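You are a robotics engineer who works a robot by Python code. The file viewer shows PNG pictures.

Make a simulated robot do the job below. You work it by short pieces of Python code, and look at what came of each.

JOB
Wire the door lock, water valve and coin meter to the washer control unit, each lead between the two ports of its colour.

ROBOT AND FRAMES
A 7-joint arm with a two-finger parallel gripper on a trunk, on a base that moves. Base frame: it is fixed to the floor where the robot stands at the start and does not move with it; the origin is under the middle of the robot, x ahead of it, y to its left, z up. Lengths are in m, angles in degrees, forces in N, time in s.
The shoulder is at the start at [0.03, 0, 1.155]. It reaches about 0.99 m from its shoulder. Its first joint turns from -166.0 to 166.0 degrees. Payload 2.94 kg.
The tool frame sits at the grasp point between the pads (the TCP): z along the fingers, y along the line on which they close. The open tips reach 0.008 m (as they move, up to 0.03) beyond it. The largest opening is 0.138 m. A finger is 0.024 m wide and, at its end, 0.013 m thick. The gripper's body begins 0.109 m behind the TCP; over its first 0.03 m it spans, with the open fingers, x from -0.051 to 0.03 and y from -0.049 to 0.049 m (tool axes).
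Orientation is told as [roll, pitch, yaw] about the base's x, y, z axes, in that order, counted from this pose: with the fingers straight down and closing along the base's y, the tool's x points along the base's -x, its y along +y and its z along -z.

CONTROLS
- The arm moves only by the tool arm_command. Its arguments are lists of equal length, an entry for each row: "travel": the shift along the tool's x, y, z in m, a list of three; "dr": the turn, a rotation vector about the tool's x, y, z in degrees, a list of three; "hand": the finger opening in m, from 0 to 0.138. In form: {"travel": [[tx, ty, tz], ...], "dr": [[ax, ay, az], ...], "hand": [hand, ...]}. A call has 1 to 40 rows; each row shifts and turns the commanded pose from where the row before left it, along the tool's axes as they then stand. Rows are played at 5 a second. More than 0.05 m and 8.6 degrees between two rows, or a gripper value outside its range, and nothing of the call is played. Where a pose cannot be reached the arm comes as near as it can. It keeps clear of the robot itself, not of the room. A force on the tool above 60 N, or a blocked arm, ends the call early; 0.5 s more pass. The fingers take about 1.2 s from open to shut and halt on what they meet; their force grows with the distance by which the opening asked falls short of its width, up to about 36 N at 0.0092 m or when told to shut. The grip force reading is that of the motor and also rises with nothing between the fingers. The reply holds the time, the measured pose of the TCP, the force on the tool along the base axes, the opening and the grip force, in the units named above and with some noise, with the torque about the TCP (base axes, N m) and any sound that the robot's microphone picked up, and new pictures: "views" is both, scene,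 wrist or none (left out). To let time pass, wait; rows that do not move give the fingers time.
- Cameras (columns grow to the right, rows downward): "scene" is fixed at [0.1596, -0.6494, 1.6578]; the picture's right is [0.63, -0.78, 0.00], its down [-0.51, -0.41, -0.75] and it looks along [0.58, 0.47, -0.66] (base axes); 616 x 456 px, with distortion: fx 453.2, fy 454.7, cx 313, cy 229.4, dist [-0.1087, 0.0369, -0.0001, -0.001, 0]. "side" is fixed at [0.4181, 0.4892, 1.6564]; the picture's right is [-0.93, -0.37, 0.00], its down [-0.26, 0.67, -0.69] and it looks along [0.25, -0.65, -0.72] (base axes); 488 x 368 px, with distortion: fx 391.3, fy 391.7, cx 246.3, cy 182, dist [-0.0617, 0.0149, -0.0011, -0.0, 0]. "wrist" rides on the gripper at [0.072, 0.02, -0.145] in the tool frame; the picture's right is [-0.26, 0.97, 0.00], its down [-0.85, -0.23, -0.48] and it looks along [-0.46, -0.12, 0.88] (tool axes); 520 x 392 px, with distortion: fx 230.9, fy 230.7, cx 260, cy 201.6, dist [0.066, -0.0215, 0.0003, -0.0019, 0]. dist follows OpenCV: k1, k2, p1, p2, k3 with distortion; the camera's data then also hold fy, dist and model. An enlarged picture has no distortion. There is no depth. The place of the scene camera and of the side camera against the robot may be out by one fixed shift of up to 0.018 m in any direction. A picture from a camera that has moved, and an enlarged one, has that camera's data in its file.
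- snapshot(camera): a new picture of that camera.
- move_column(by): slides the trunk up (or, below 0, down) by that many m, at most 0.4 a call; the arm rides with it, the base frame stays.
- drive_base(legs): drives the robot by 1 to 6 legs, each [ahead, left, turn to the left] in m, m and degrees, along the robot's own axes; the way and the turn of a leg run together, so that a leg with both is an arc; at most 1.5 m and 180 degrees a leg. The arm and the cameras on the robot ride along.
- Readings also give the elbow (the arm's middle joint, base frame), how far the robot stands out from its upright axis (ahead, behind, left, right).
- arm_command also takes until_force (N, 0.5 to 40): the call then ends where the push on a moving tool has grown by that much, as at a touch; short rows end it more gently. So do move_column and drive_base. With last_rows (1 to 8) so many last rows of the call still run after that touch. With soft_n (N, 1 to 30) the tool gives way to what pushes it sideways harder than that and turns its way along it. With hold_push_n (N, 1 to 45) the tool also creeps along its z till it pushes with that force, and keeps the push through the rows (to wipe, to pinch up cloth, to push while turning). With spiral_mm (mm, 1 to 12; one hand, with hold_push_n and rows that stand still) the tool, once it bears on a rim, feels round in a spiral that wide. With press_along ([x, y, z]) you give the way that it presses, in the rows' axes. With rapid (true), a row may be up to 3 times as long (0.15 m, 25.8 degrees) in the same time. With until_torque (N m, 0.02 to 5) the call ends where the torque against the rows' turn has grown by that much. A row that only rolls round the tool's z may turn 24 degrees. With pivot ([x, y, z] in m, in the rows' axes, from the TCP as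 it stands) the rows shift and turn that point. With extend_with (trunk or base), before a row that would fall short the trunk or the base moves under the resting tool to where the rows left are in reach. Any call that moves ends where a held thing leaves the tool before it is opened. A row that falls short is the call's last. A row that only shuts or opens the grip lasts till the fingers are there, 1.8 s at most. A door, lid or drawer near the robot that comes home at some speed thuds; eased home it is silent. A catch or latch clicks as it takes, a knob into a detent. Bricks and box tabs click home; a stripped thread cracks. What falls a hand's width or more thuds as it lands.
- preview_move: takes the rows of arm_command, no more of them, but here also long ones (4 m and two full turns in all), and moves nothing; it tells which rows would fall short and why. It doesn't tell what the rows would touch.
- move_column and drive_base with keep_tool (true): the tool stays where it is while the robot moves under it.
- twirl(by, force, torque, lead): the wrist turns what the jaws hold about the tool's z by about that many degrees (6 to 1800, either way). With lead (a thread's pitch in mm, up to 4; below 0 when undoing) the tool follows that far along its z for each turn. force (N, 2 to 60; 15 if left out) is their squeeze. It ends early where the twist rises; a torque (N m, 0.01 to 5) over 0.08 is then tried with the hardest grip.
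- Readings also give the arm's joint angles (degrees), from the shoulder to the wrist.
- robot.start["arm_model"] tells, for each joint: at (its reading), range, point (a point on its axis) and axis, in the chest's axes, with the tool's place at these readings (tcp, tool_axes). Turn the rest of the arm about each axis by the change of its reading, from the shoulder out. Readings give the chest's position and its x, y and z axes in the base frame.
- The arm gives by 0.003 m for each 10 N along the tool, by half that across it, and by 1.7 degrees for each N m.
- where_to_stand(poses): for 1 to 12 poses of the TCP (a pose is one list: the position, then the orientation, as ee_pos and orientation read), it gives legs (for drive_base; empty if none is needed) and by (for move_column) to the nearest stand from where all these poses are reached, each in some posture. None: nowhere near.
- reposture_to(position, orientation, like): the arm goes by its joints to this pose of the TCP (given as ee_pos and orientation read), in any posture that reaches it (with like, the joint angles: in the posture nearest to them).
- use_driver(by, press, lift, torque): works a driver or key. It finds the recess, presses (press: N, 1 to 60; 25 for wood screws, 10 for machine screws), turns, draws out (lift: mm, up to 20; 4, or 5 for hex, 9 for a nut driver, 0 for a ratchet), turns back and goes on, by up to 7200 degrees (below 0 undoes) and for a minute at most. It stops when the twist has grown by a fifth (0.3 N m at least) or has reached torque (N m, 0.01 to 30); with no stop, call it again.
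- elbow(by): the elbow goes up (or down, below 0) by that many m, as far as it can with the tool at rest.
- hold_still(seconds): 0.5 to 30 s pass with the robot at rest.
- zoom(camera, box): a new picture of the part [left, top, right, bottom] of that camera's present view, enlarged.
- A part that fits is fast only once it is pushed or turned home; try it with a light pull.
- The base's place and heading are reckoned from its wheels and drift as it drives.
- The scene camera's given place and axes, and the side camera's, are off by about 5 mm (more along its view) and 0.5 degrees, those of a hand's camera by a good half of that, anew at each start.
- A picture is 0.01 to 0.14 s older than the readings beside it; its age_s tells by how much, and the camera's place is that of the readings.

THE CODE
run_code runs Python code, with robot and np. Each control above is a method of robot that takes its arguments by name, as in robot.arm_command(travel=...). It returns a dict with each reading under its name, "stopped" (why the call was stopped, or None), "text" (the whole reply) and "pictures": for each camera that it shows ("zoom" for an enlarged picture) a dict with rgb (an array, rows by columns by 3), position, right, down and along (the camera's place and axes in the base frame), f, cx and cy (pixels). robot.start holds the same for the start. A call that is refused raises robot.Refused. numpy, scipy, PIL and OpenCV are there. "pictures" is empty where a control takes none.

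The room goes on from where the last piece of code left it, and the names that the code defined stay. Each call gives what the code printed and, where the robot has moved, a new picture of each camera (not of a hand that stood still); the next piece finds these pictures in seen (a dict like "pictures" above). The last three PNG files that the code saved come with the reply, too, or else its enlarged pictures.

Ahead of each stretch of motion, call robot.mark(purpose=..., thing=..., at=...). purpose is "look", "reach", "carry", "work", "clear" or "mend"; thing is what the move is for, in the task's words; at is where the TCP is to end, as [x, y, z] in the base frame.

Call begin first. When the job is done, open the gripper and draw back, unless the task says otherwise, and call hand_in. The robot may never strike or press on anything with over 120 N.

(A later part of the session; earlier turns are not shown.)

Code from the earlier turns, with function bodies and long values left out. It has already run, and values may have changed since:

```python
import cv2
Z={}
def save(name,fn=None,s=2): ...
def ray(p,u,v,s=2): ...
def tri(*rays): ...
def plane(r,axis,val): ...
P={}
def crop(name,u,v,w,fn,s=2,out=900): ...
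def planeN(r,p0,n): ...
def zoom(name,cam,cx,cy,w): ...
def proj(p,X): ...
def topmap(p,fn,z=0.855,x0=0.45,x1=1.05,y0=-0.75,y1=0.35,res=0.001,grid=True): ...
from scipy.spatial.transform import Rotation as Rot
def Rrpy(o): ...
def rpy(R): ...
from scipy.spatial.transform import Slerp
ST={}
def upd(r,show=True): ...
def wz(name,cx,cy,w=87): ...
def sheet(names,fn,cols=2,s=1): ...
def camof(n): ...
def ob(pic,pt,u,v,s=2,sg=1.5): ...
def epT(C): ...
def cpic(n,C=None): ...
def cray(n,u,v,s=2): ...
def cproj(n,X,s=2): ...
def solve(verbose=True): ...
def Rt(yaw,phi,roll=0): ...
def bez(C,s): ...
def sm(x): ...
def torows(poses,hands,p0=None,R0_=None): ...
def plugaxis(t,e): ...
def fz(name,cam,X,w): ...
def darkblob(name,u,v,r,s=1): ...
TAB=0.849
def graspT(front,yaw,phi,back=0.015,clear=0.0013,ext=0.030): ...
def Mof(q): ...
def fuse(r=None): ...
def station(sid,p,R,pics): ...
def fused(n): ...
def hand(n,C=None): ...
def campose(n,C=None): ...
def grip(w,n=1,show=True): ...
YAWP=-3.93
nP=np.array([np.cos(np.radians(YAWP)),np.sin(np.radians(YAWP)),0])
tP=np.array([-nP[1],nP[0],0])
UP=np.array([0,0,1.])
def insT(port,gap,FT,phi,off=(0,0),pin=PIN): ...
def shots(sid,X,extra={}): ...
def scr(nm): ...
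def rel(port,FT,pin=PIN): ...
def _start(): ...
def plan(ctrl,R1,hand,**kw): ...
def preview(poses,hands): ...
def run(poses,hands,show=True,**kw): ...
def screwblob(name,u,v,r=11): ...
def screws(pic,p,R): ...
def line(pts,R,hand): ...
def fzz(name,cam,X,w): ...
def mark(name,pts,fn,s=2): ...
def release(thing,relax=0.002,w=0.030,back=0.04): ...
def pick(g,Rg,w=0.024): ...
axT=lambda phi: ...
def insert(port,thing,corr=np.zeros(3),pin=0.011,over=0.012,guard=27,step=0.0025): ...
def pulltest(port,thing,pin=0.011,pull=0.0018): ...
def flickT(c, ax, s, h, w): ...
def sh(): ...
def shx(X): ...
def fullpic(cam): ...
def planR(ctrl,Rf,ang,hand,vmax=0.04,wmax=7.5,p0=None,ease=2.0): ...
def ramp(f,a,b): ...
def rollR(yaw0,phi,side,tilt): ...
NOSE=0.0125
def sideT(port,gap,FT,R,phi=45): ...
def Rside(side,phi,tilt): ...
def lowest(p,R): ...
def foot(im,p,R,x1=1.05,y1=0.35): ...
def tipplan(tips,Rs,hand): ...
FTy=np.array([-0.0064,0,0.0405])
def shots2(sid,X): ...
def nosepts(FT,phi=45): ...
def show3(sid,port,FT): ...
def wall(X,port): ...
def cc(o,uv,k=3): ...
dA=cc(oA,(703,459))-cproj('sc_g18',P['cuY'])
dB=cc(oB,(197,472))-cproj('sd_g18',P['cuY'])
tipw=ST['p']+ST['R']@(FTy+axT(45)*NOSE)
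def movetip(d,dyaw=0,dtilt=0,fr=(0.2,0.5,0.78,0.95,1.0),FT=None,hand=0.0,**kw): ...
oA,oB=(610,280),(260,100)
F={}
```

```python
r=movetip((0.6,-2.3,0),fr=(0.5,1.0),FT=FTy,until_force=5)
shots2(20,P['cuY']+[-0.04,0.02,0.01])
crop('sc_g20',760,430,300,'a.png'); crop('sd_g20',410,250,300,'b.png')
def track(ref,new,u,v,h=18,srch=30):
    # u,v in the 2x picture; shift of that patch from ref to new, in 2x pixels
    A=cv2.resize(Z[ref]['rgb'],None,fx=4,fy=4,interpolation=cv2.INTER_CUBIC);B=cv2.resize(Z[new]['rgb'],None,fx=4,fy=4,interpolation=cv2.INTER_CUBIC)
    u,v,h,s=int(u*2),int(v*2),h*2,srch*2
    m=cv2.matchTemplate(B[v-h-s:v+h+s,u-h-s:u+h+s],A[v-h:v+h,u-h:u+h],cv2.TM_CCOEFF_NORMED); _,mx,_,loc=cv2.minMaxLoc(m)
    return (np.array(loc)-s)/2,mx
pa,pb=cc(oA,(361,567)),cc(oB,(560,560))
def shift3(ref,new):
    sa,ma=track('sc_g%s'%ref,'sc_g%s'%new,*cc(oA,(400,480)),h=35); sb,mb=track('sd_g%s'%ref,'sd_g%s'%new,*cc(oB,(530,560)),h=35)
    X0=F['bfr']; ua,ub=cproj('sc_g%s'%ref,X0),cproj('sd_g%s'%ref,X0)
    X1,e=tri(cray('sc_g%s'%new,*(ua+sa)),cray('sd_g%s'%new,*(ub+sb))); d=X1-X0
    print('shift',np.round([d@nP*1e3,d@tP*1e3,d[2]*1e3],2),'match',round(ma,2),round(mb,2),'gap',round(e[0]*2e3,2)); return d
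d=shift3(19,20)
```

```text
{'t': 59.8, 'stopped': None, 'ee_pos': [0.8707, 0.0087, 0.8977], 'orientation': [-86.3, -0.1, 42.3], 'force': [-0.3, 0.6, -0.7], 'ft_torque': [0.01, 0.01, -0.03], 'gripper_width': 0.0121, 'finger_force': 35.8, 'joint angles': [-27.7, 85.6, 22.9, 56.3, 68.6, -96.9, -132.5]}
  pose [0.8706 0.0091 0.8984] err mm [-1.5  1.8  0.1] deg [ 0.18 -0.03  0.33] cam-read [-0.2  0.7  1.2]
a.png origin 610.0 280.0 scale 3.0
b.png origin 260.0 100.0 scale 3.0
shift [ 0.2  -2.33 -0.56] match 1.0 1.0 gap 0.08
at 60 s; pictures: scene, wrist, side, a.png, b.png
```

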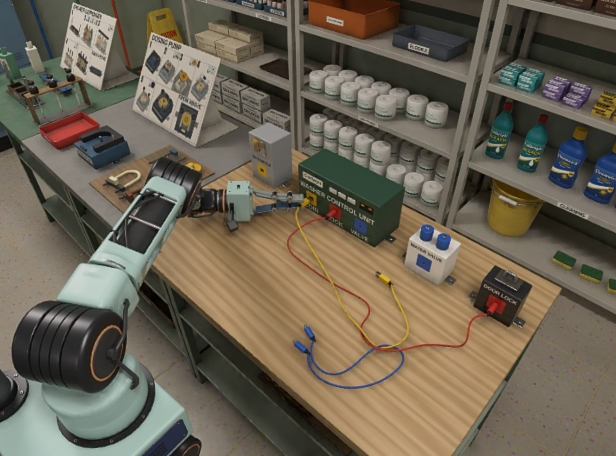

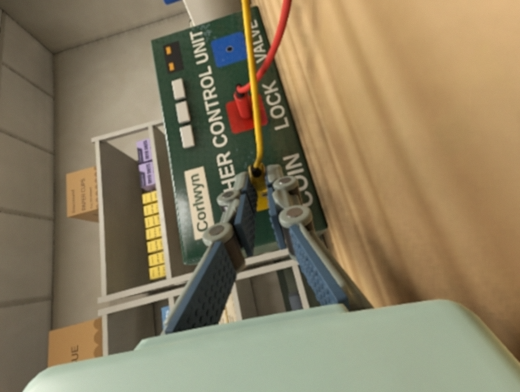

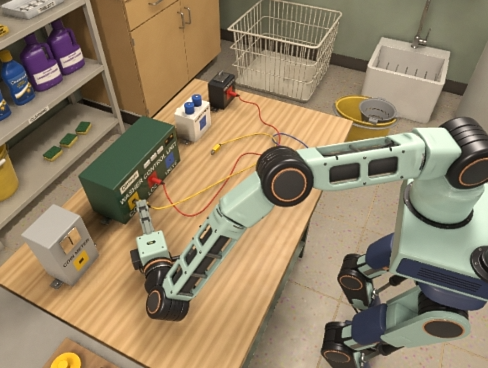

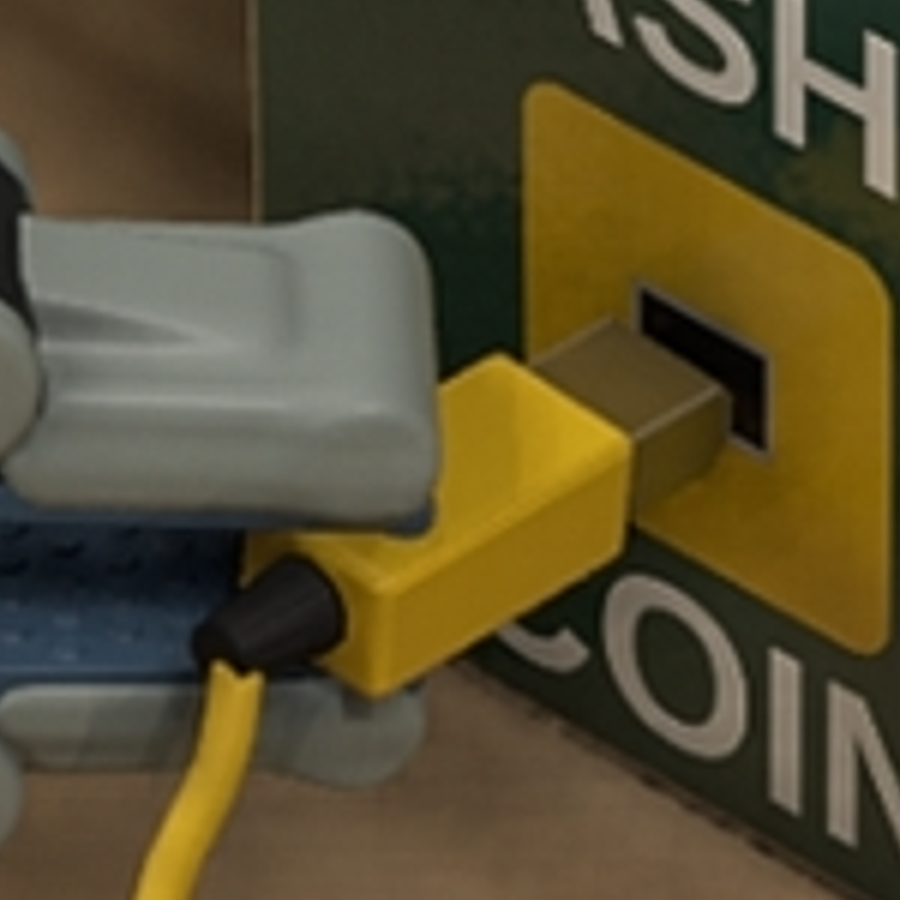

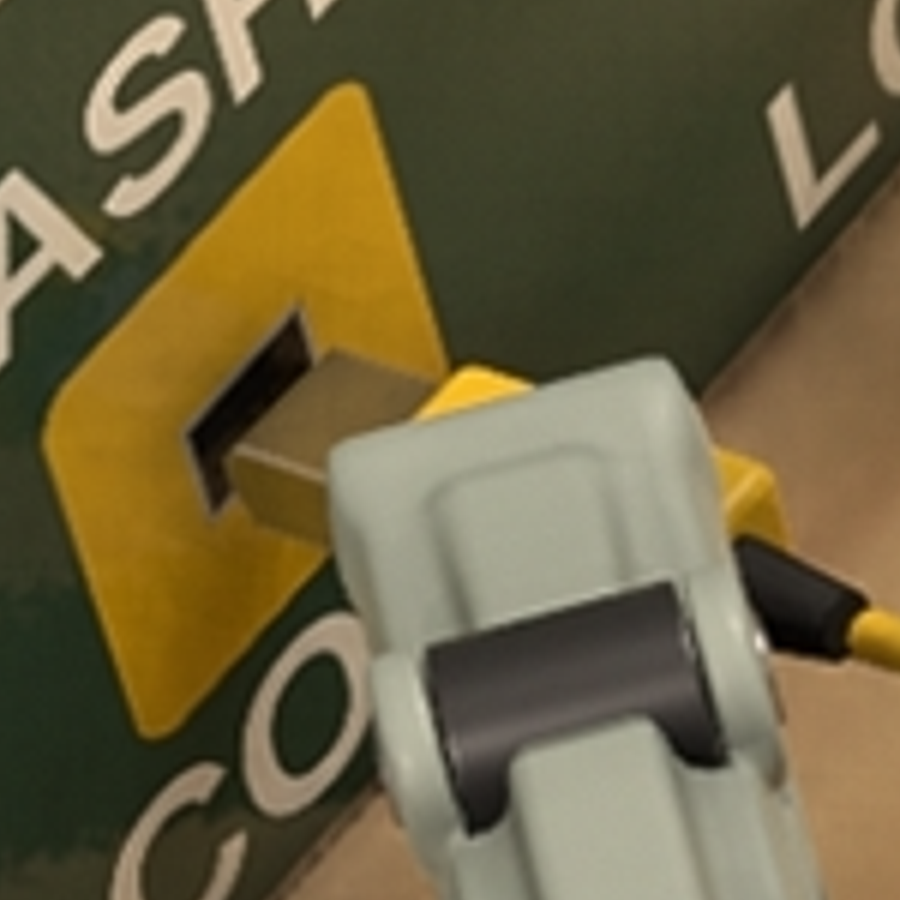

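```python
robot.mark(purpose='work',thing='yellow lead, first plug, into the control unit COIN port',at=(ST['p']+nP*0.0145).tolist())
r=movetip((9,-0.15,0.2),fr=(0.14,0.28,0.43,0.6,0.8,1.0),FT=FTy,until_force=8)
shots2(21,P['cuY']+[-0.04,0.02,0.01])
crop('sc_g21',760,430,300,'a.png'); crop('sd_g21',410,250,300,'b.png')
track.__defaults__=(18,60)
d=shift3(19,21)
```

```text
{'t': 61.8, 'stopped': "stopped in row 6: the force on the tool changed by as much as was asked; the commanded pose now lies on the row's line, as far along as the tool got", 'ee_pos': [0.878, 0.0079, 0.8984], 'orientation': [-86.3, 0.3, 42.1], 'force': [0.1, 0.9, -1.1], 'ft_torque': [-0.03, 0.02, 0.04], 'gripper_width': 0.0121, 'finger_force': 36.1, 'joint angles': [-27.8, 86.2, 22.7, 54.4, 68.6, -96.3, -133.9]}
  pose [0.8774 0.0086 0.8985] err mm [-3.5  2.1 -0. ] deg [-0.05  0.24  0.16] cam-read [-0.9  1.2  0.1]
  >> ["stopped in row 6: the force on the tool changed by as much as was asked; the commanded pose now lies on the row's line, as far along as the tool got"]
a.png origin 610.0 280.0 scale 3.0
b.png origin 260.0 100.0 scale 3.0
shift [ 6.32 -2.74 -0.27] match 1.0 1.0 gap 0.29
at 62 s; pictures: scene, wrist, side, a.png, b.png
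```

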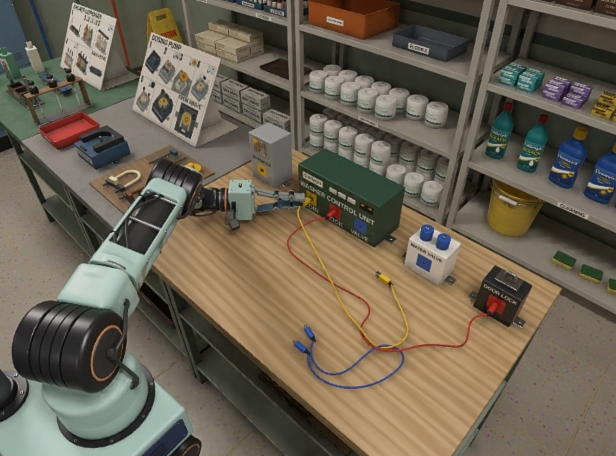

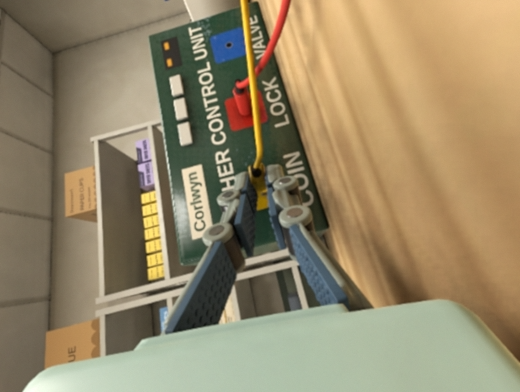

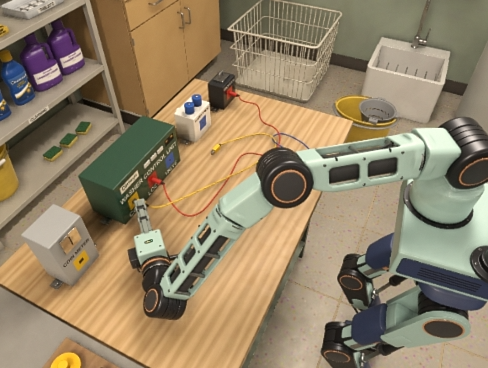

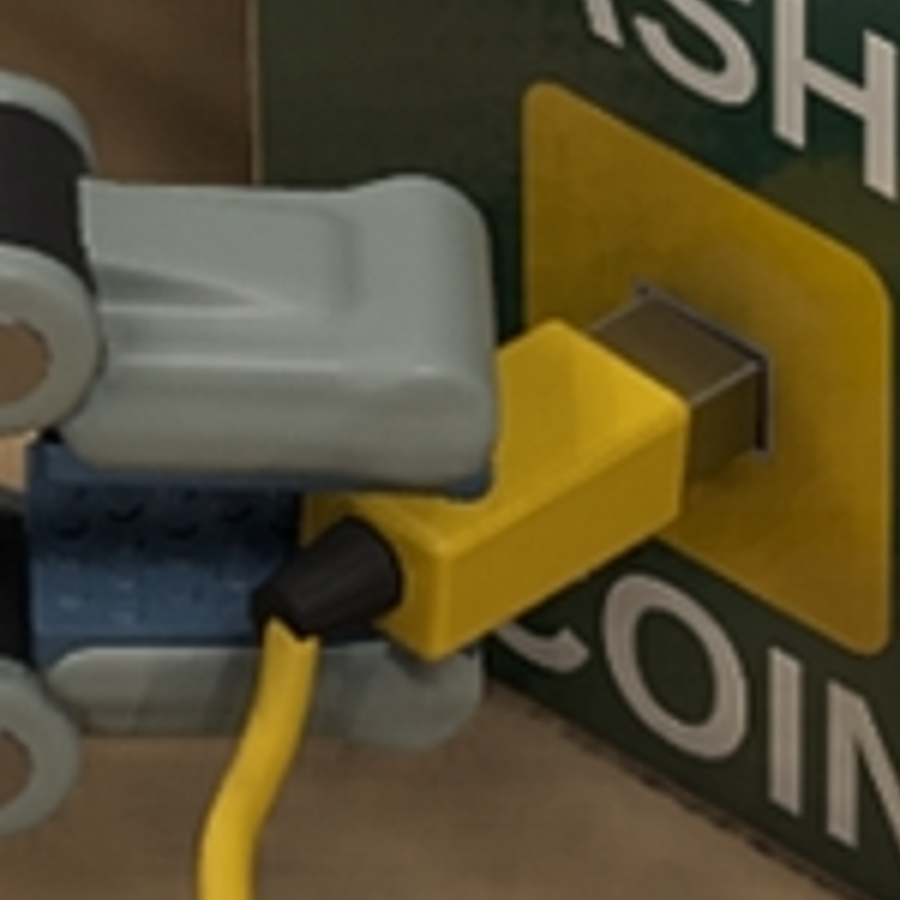

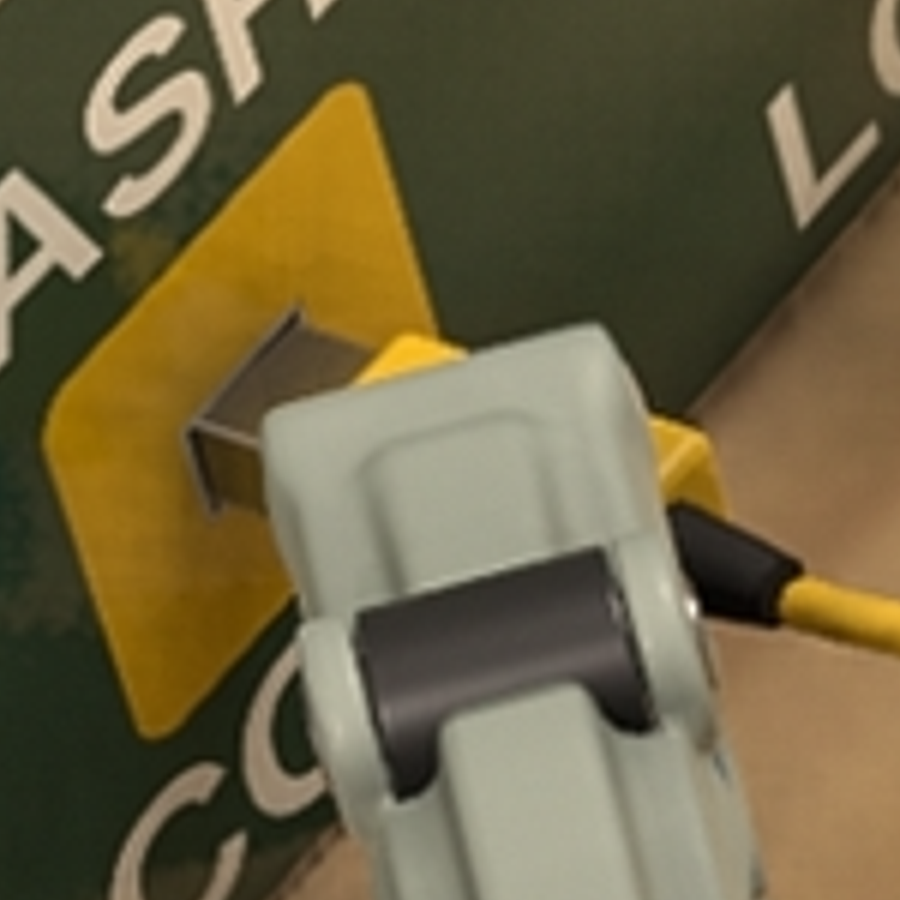

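```python
ST['c']=(ST['p']-tP*0.0019,ST['c'][1])
r=movetip((19,0,0),dtilt=-0.7,fr=tuple(np.linspace(0,1,10)[1:]),FT=FTy,until_force=28); print(lowest(ST['p'],ST['R']))
shots2(22,P['cuY']+[-0.04,0.02,0.01])
crop('sc_g22',760,430,300,'a.png'); crop('sd_g22',410,250,300,'b.png')
track.__defaults__=(18,95)
d=shift3(19,22)
```

```text
{'t': 63.8, 'stopped': None, 'ee_pos': [0.8879, 0.0068, 0.8987], 'orientation': [-86.9, 0.0, 41.4], 'force': [-17.6, 2.1, 0.8], 'ft_torque': [-0.05, -0.11, -0.31], 'gripper_width': 0.0121, 'finger_force': 35.7, 'joint angles': [-28.4, 88.8, 22.1, 48.6, 68.4, -95.5, -136.3]}
  pose [0.8866 0.0081 0.8979] err mm [-9.6  2.7  0. ] deg [ 0.2   0.05 -0.57] cam-read [-2.2  2.2 -1.3]
  >> ['heard: snap']
0.005600221722739773
a.png origin 610.0 280.0 scale 3.0
b.png origin 260.0 100.0 scale 3.0
shift [15.81 -2.15 -1.17] match 0.99 1.0 gap 0.37
at 64 s; pictures: scene, wrist, side, a.png, b.png
```

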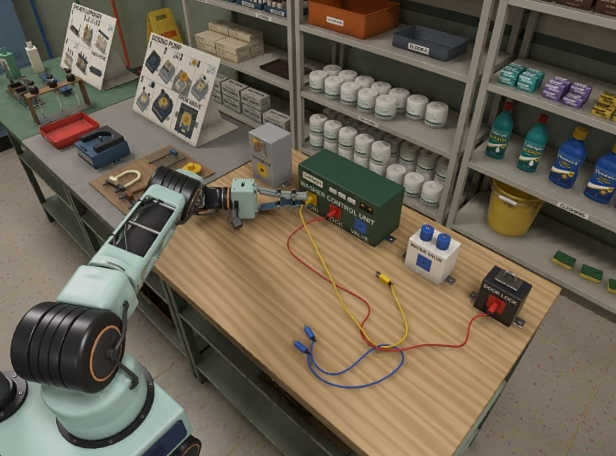

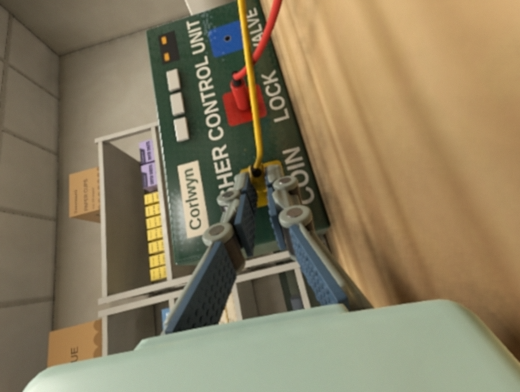

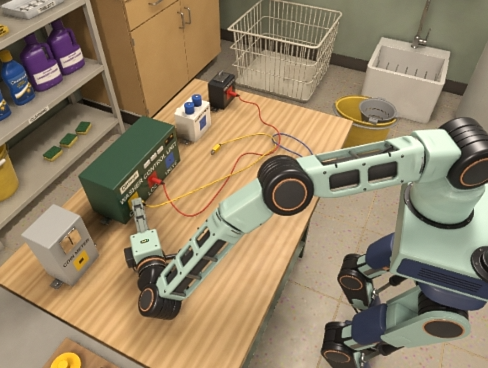

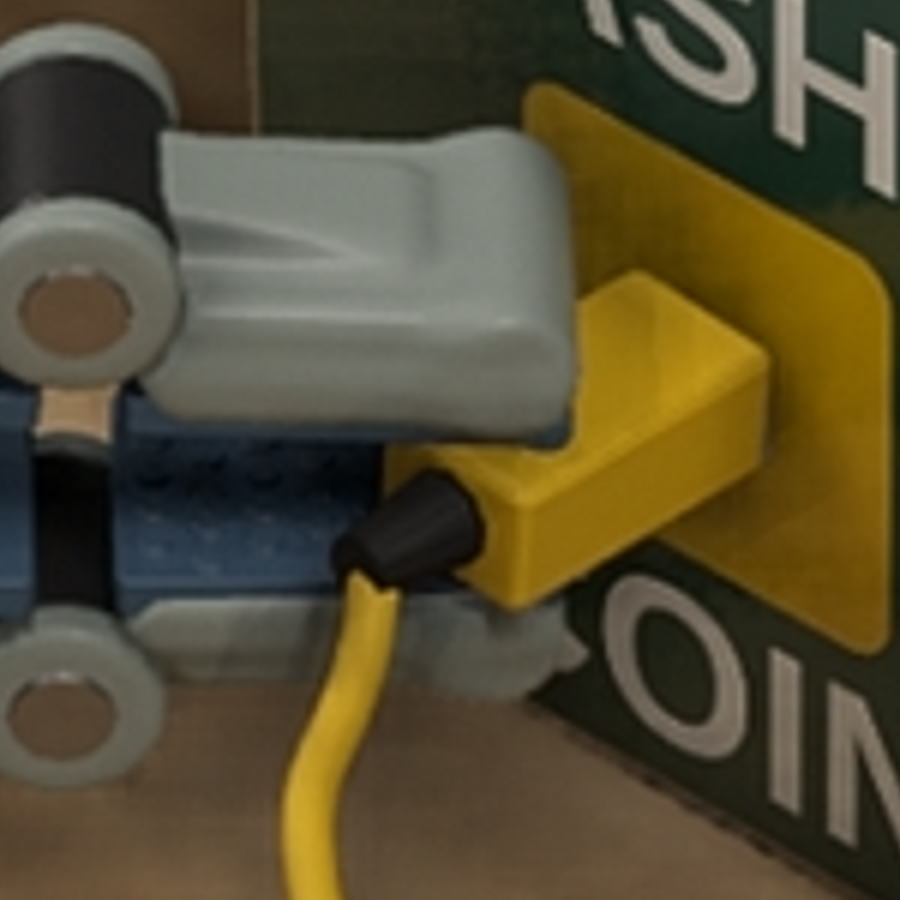

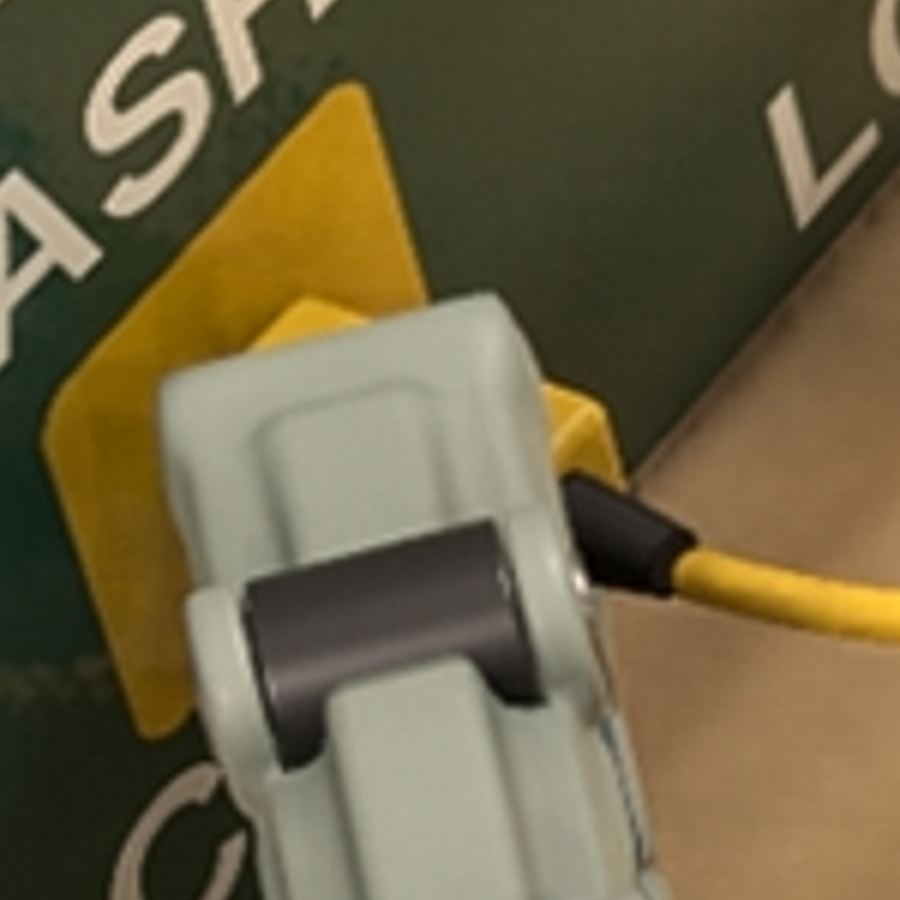

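```python
robot.mark(purpose='work',thing='yellow lead, first plug: light pull test',at=(ST['p']-nP*0.001).tolist())
r=movetip((-13,0,0),fr=(0.35,0.7,0.92,1,1,1),FT=FTy)
shots2(23,P['cuY']+[-0.04,0.02,0.01]); d=shift3(19,23)
topmap(fullpic('scene'),'a.png',z=0.851,x0=0.45,x1=0.95,y0=-0.62,y1=-0.05,res=0.0006)
fzz('sc_k','scene',np.array([0.66,-0.40,0.853]),103); save('sc_k','b.png')
fzz('sc_y','scene',np.array([0.82,-0.31,0.853]),103); save('sc_y','c.png')
```

```text
{'t': 65.1, 'stopped': None, 'ee_pos': [0.8871, 0.0065, 0.898], 'orientation': [-87.2, -0.2, 42.7], 'force': [6.7, 2.4, -0.2], 'ft_torque': [-0.03, -0.06, 0.27], 'gripper_width': 0.0121, 'finger_force': 36.1, 'joint angles': [-27.9, 87.2, 21.9, 52.5, 67.8, -95.4, -134.1]}
  pose [0.8859 0.0078 0.8972] err mm [ 2.7  1.4 -0.6] deg [ 0.16 -0.21  0.74] cam-read [-2.   2.2 -1.3]
  >> ['mean force: [7.37, 2.95, -1.4]']
shift [15.31 -3.04 -1.08] match 0.99 1.0 gap 0.1
at 65 s; pictures: scene, wrist, side, a.png, b.png, c.png
```

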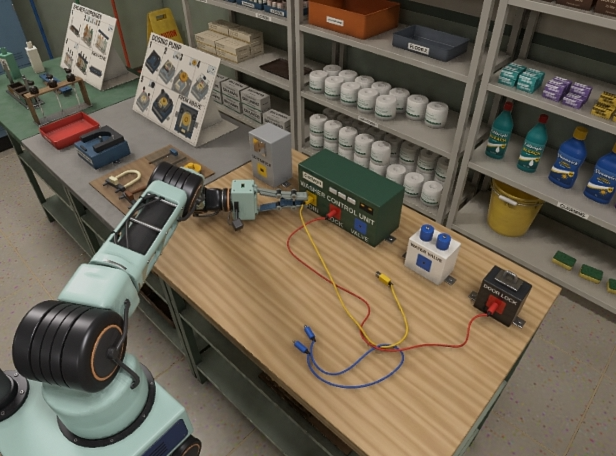

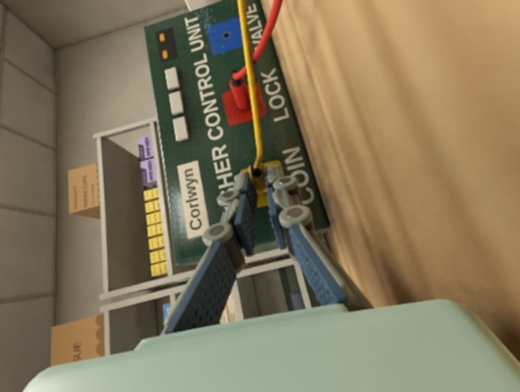

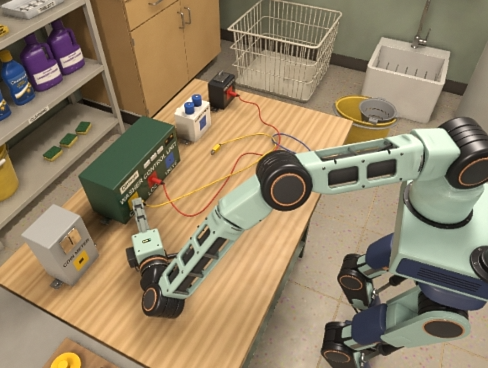

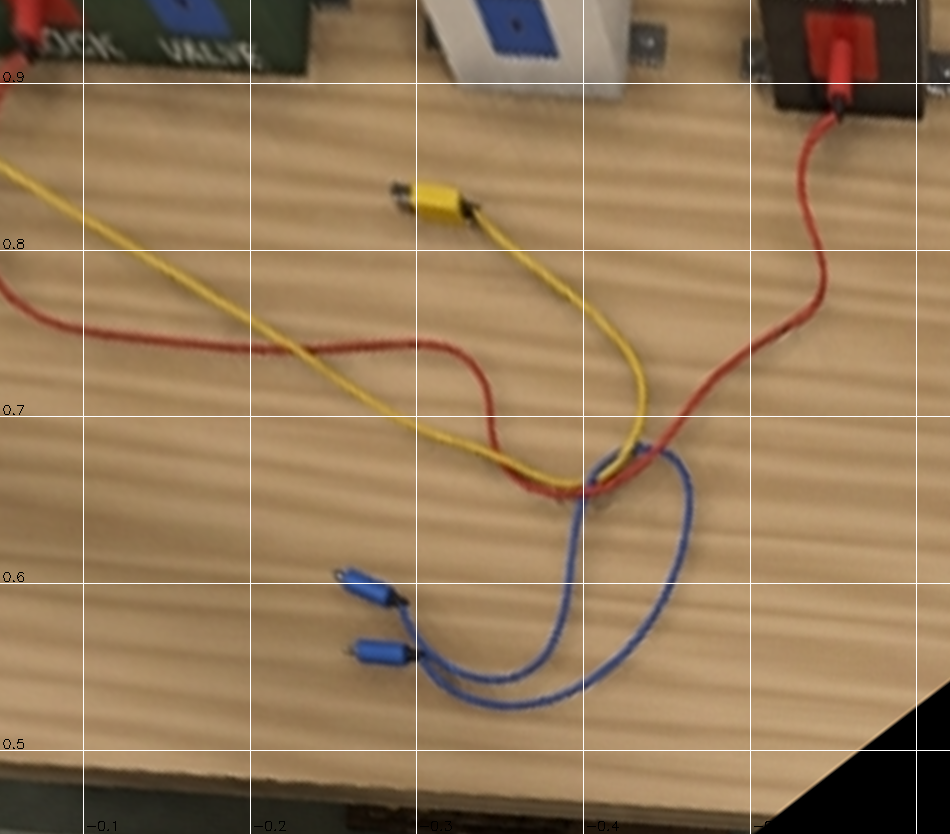

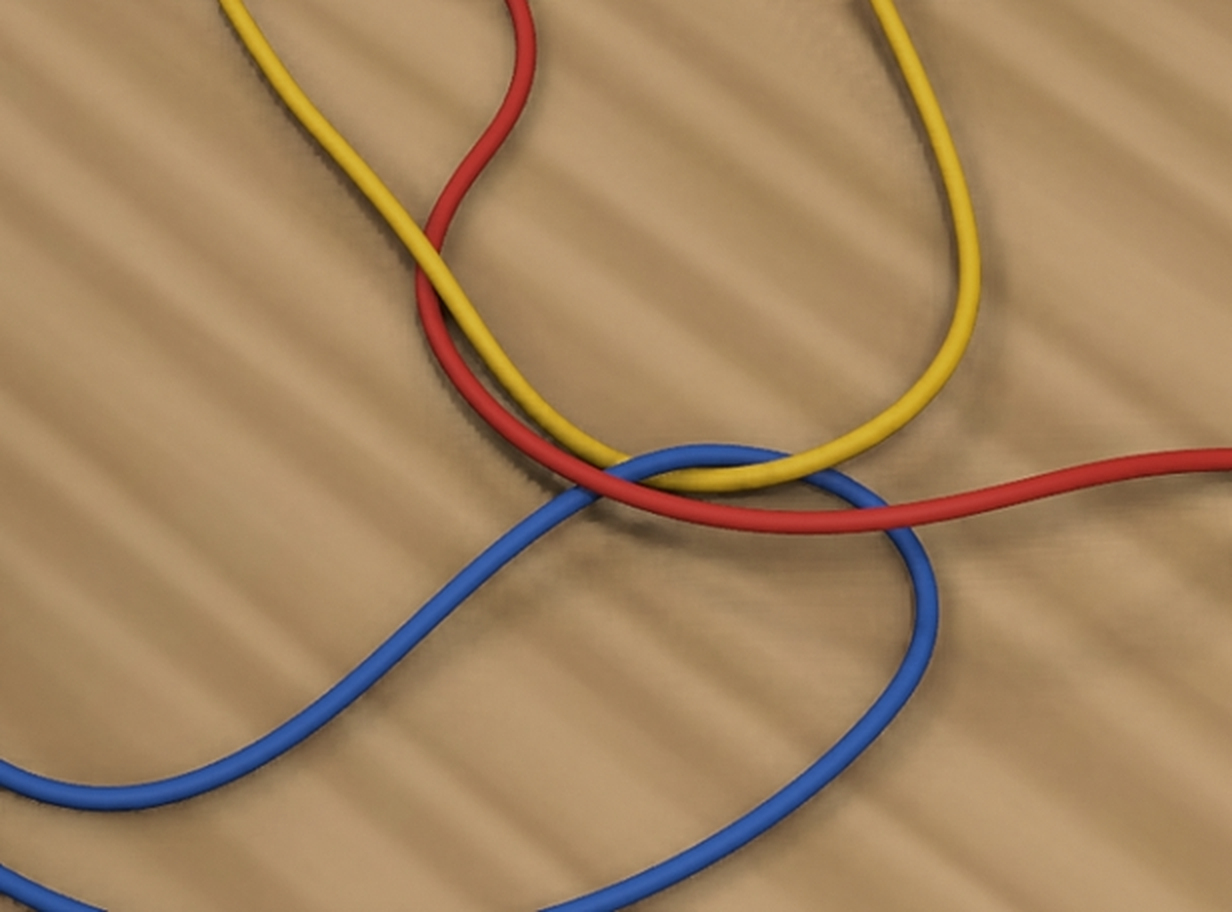

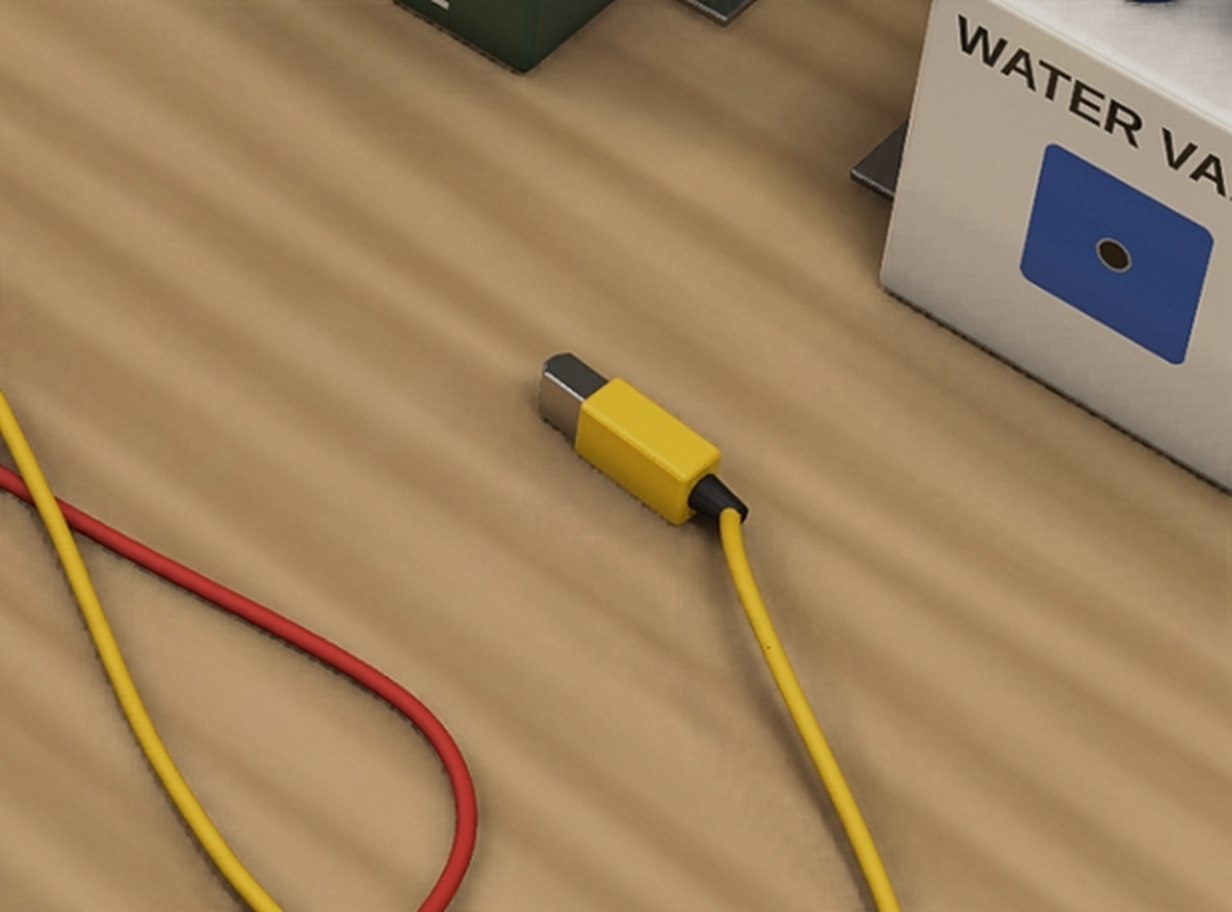

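```python
fzz('sc_b','scene',np.array([0.58,-0.28,0.855]),103); mark('sc_b',[P['b2tip'],P['b2end']],'a.png')
```

```text
at 65 s; pictures: a.png
```

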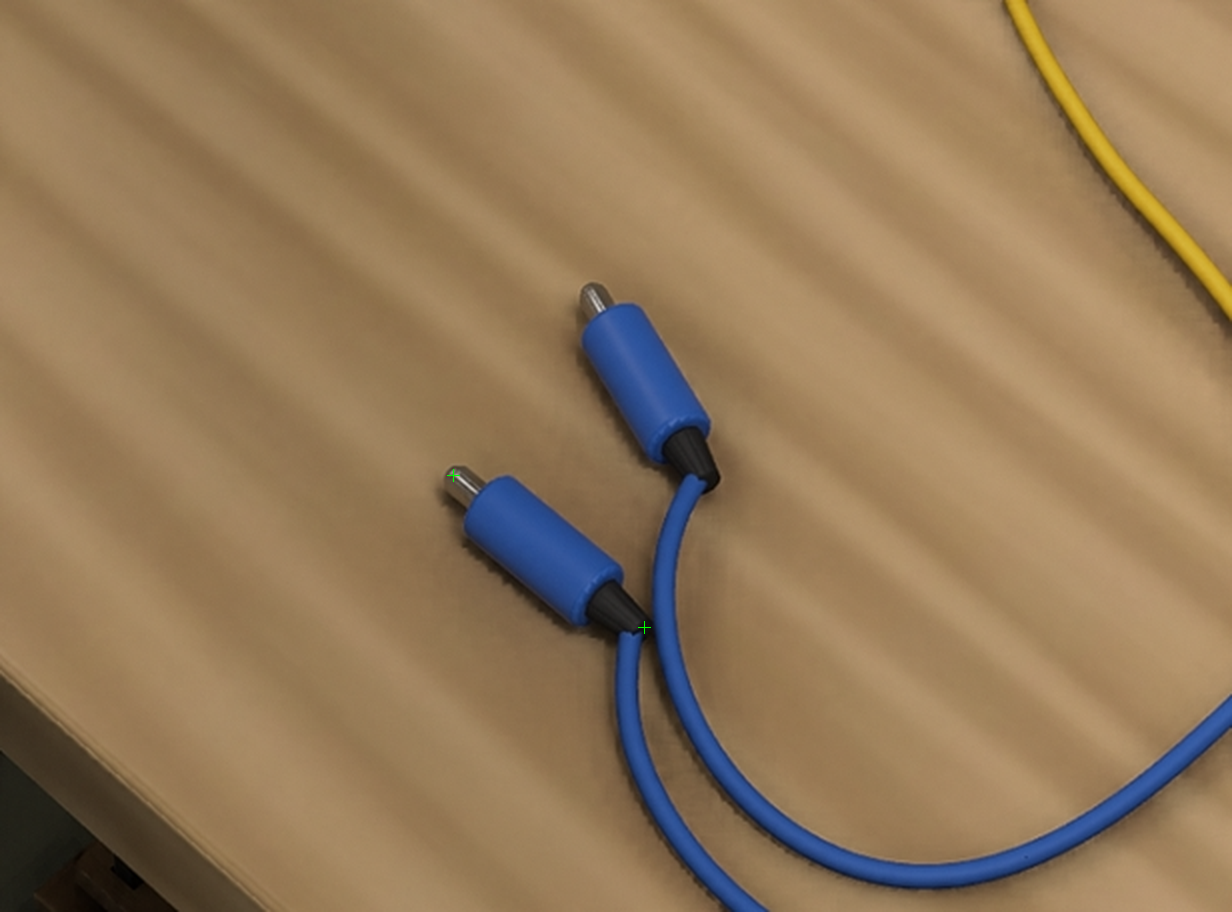

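```python
def onT(n,uv,z=0.8555): return plane(cray(n,*uv),2,z)
b1t,b1e=onT('sc_b',(591,292)),onT('sc_b',(707,483)); b2t,b2e=onT('sc_b',(454,475)),onT('sc_b',(643,629))
a=b1t-b1e; print(np.linalg.norm(a)); a/=np.linalg.norm(a); yw=np.degrees(np.arctan2(a[1],a[0])); l=np.array([-a[1],a[0],0]); front=b1t-a*0.0087
print(yw,[np.round([(X-front)@a*1e3,(X-front)@l*1e3],1) for X in (b2t,(b2t+b2e)/2,b2e)])
def release_side(thing,relax):
    c0,Rc=ST['c']; c1=c0+relax; e=c1-Rc[:,2]*0.042+UP*0.006
    robot.mark(purpose='clear',thing=thing,at=e.tolist())
    poses=[(c1,Rc),(c1,Rc),(c1-Rc[:,2]*0.006+UP*0.0005,Rc),(c1-Rc[:,2]*0.022+UP*0.0015,Rc),(e,Rc)]
    return run(poses,[0.0]+[0.025]*4)
r=release_side('yellow lead, first plug',nP*0.0027+tP*0.001+UP*0.0003)
g,Rg=graspT(front,yw,20,back=0.0148,clear=0.0013); g=g-l*0.0012; pre=g-Rg[:,2]*0.024
c0,Rc=ST['c']; SL=Slerp([0,1],Rot.from_matrix([Rc,Rg]))
pl=planR([c0+[-0.03,0.0,0.10],[0.66,-0.2,1.02],pre-Rg[:,2]*0.07,pre],lambda s:SL(ramp(s,0.04,0.88)).as_matrix(),None,0.023)
print(len(pl[0]),[round(float(lowest(*x)),3) for x in pl[0]]); preview(*pl)
```

```text
0.04607606552269301
66.08805753129467 [array([-15.6,  39. ]), array([-37.1,  31.2]), array([-58.7,  23.4])]
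{'t': 66.8, 'stopped': None, 'ee_pos': [0.8597, 0.037, 0.9048], 'orientation': [-87.0, -0.2, 42.1], 'force': [-0.3, -0.5, -0.5], 'ft_torque': [0.03, 0.02, -0.02], 'gripper_width': 0.0245, 'finger_force': 0.1, 'joint angles': [-31.0, 86.8, 23.2, 52.7, 69.6, -98.9, -134.3]}
  pose [0.8592 0.0383 0.9053] err mm [ 1.2 -0.1 -1. ] deg [ 0.17 -0.14  0.18] cam-read [-0.8  2.1  0.8]
18 [0.023, 0.05, 0.082, 0.108, 0.129, 0.148, 0.164, 0.178, 0.191, 0.201, 0.21, 0.215, 0.217, 0.215, 0.205, 0.184, 0.158, 0.148]
would fall short: row 12, 13, 14, 15, 16 (row 12: joint 7 at its end (1 is at the shoulder); short by 0.005 m and 1.0 degrees; another posture of the arm reaches the last pose; with extend_with the robot looks for a place from which the rows are in reach)
at 67 s; pictures: scene, wrist, side
```

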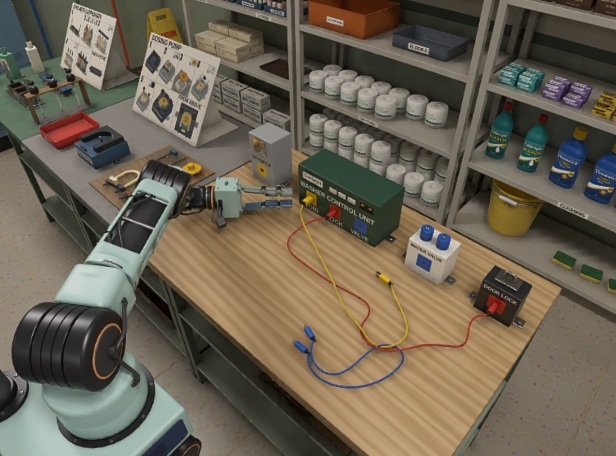

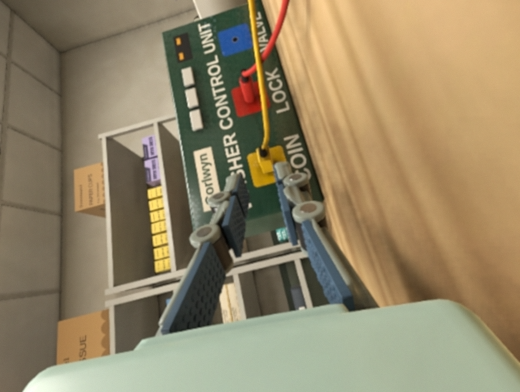

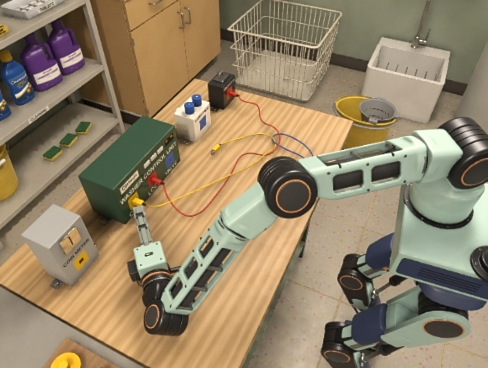

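```python
def unrollR(Rstart,side,phi0,yaw1,phi1,rr,ry,rp):
    Rz=Rside(side,phi0,0); tv=Rot.from_matrix(Rz.T@Rstart).as_rotvec()
    def f(s):
        w=1-ramp(s,*rr); y=YAWP+(yaw1-YAWP)*ramp(s,*ry); ph=phi0+(phi1-phi0)*ramp(s,*rp); a=np.array([np.cos(np.radians(y)),np.sin(np.radians(y)),0])
        return Rot.from_rotvec(a*np.radians(-90*side*w)).as_matrix()@Rt(y,ph)@Rot.from_rotvec(tv*w).as_matrix()
    return f
cands={}
for nm,(rr,ry,rp) in dict(A=((0.03,0.7),(0.3,0.9),(0.1,0.7)),B=((0.03,0.7),(0.2,0.9),(0.5,0.9)),C=((0.03,0.6),(0.45,0.92),(0.03,0.5)),D=((0.03,0.75),(0.1,0.9),(0.03,0.6))).items():
    pl=planR([c0+[-0.03,0.0,0.10],[0.70,-0.2,1.0],pre-Rg[:,2]*0.07,pre],unrollR(Rc,1,45,yw,20,rr,ry,rp),None,0.023); cands[nm]=pl
    print(nm,len(pl[0]),round(min(lowest(*x) for x in pl[0]),3),end=' '); preview(*pl)
```

```text
A 21 0.023 would fall short: row 16, 17, 18, 19 (row 16: joint 7 at its end (1 is at the shoulder); short by 0.012 m and 4.0 degrees; another posture of the arm reaches the last pose; with extend_with the robot looks for a place from which the rows are in reach)
B 21 0.023 every row is in reach
C 24 0.023 would fall short: row 19, 20, 21, 22 (row 19: joint 7 at its end (1 is at the shoulder); short by 0.009 m and 3.0 degrees; another posture of the arm reaches the last pose; with extend_with the robot looks for a place from which the rows are in reach)
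D 20 0.023 would fall short: row 15, 16, 17, 18 (row 15: joint 7 at its end (1 is at the shoulder); short by 0.024 m and 7.0 degrees; another posture of the arm reaches the last pose; with extend_with the robot looks for a place from which the rows are in reach)
at 67 s; pictures: scene, wrist, side
```

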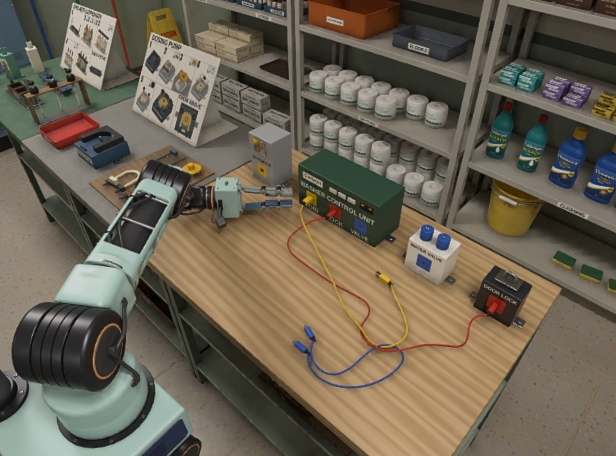

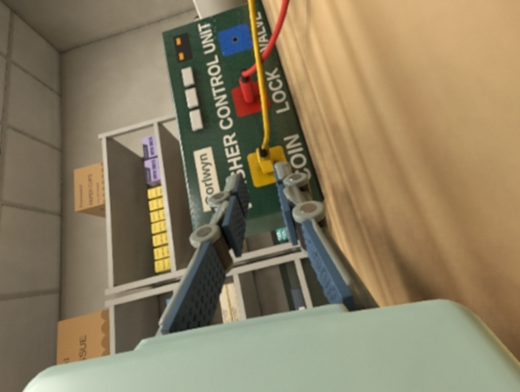

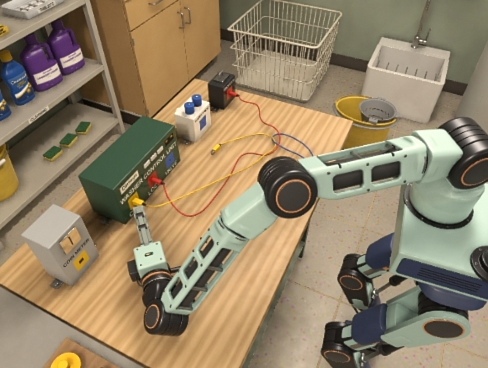

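```python
pl=cands['B']
q_,Ri_=insT('cuB',0.011,np.array([-0.0141,0,0.0345]),20,pin=0.011)
seq=pl[0]+[(g,Rg),(g+UP*0.08,Rg),(q_,Ri_)]
print(robot.preview_move(**torows(seq,[0.02]*len(seq),*ST['c']))['text'])
robot.mark(purpose='reach',thing='blue lead (water valve), first plug',at=g.tolist())
r=run(*pl)
def look_pick(sid,pts):
    wz('w%s_p'%sid,265,180,110); fz('sc_g%s'%sid,'scene',ST['p'],103); fz('sd_g%s'%sid,'side',ST['p'],82); station(sid,ST['p'],ST['R'],['w%s_p'%sid,'sc_g%s'%sid,'sd_g%s'%sid])
    mark('w%s_p'%sid,pts,'a.png'); mark('sd_g%s'%sid,pts,'b.png')
look_pick(24,[b1t,b1e,front,front-a*0.0275,b2t,b2e])
```

```text
every row is in reach
{'t': 71.5, 'stopped': None, 'ee_pos': [0.5854, -0.296, 0.9044], 'orientation': [0.1, -20.1, 66.3], 'force': [0.2, -0.5, 0.0], 'ft_torque': [-0.01, 0.0, 0.03], 'gripper_width': 0.0226, 'finger_force': 0.0, 'joint angles': [72.0, 38.1, 47.5, 125.0, -14.1, 30.4, -84.0]}
  pose [ 0.5856 -0.2966  0.9042] err mm [-1.9 -3.2 -1. ] deg [0.13 0.01 0.22] cam-read [ 0.3 -1.1 -0.4]
at 71 s; pictures: scene, wrist, side, a.png, b.png
```

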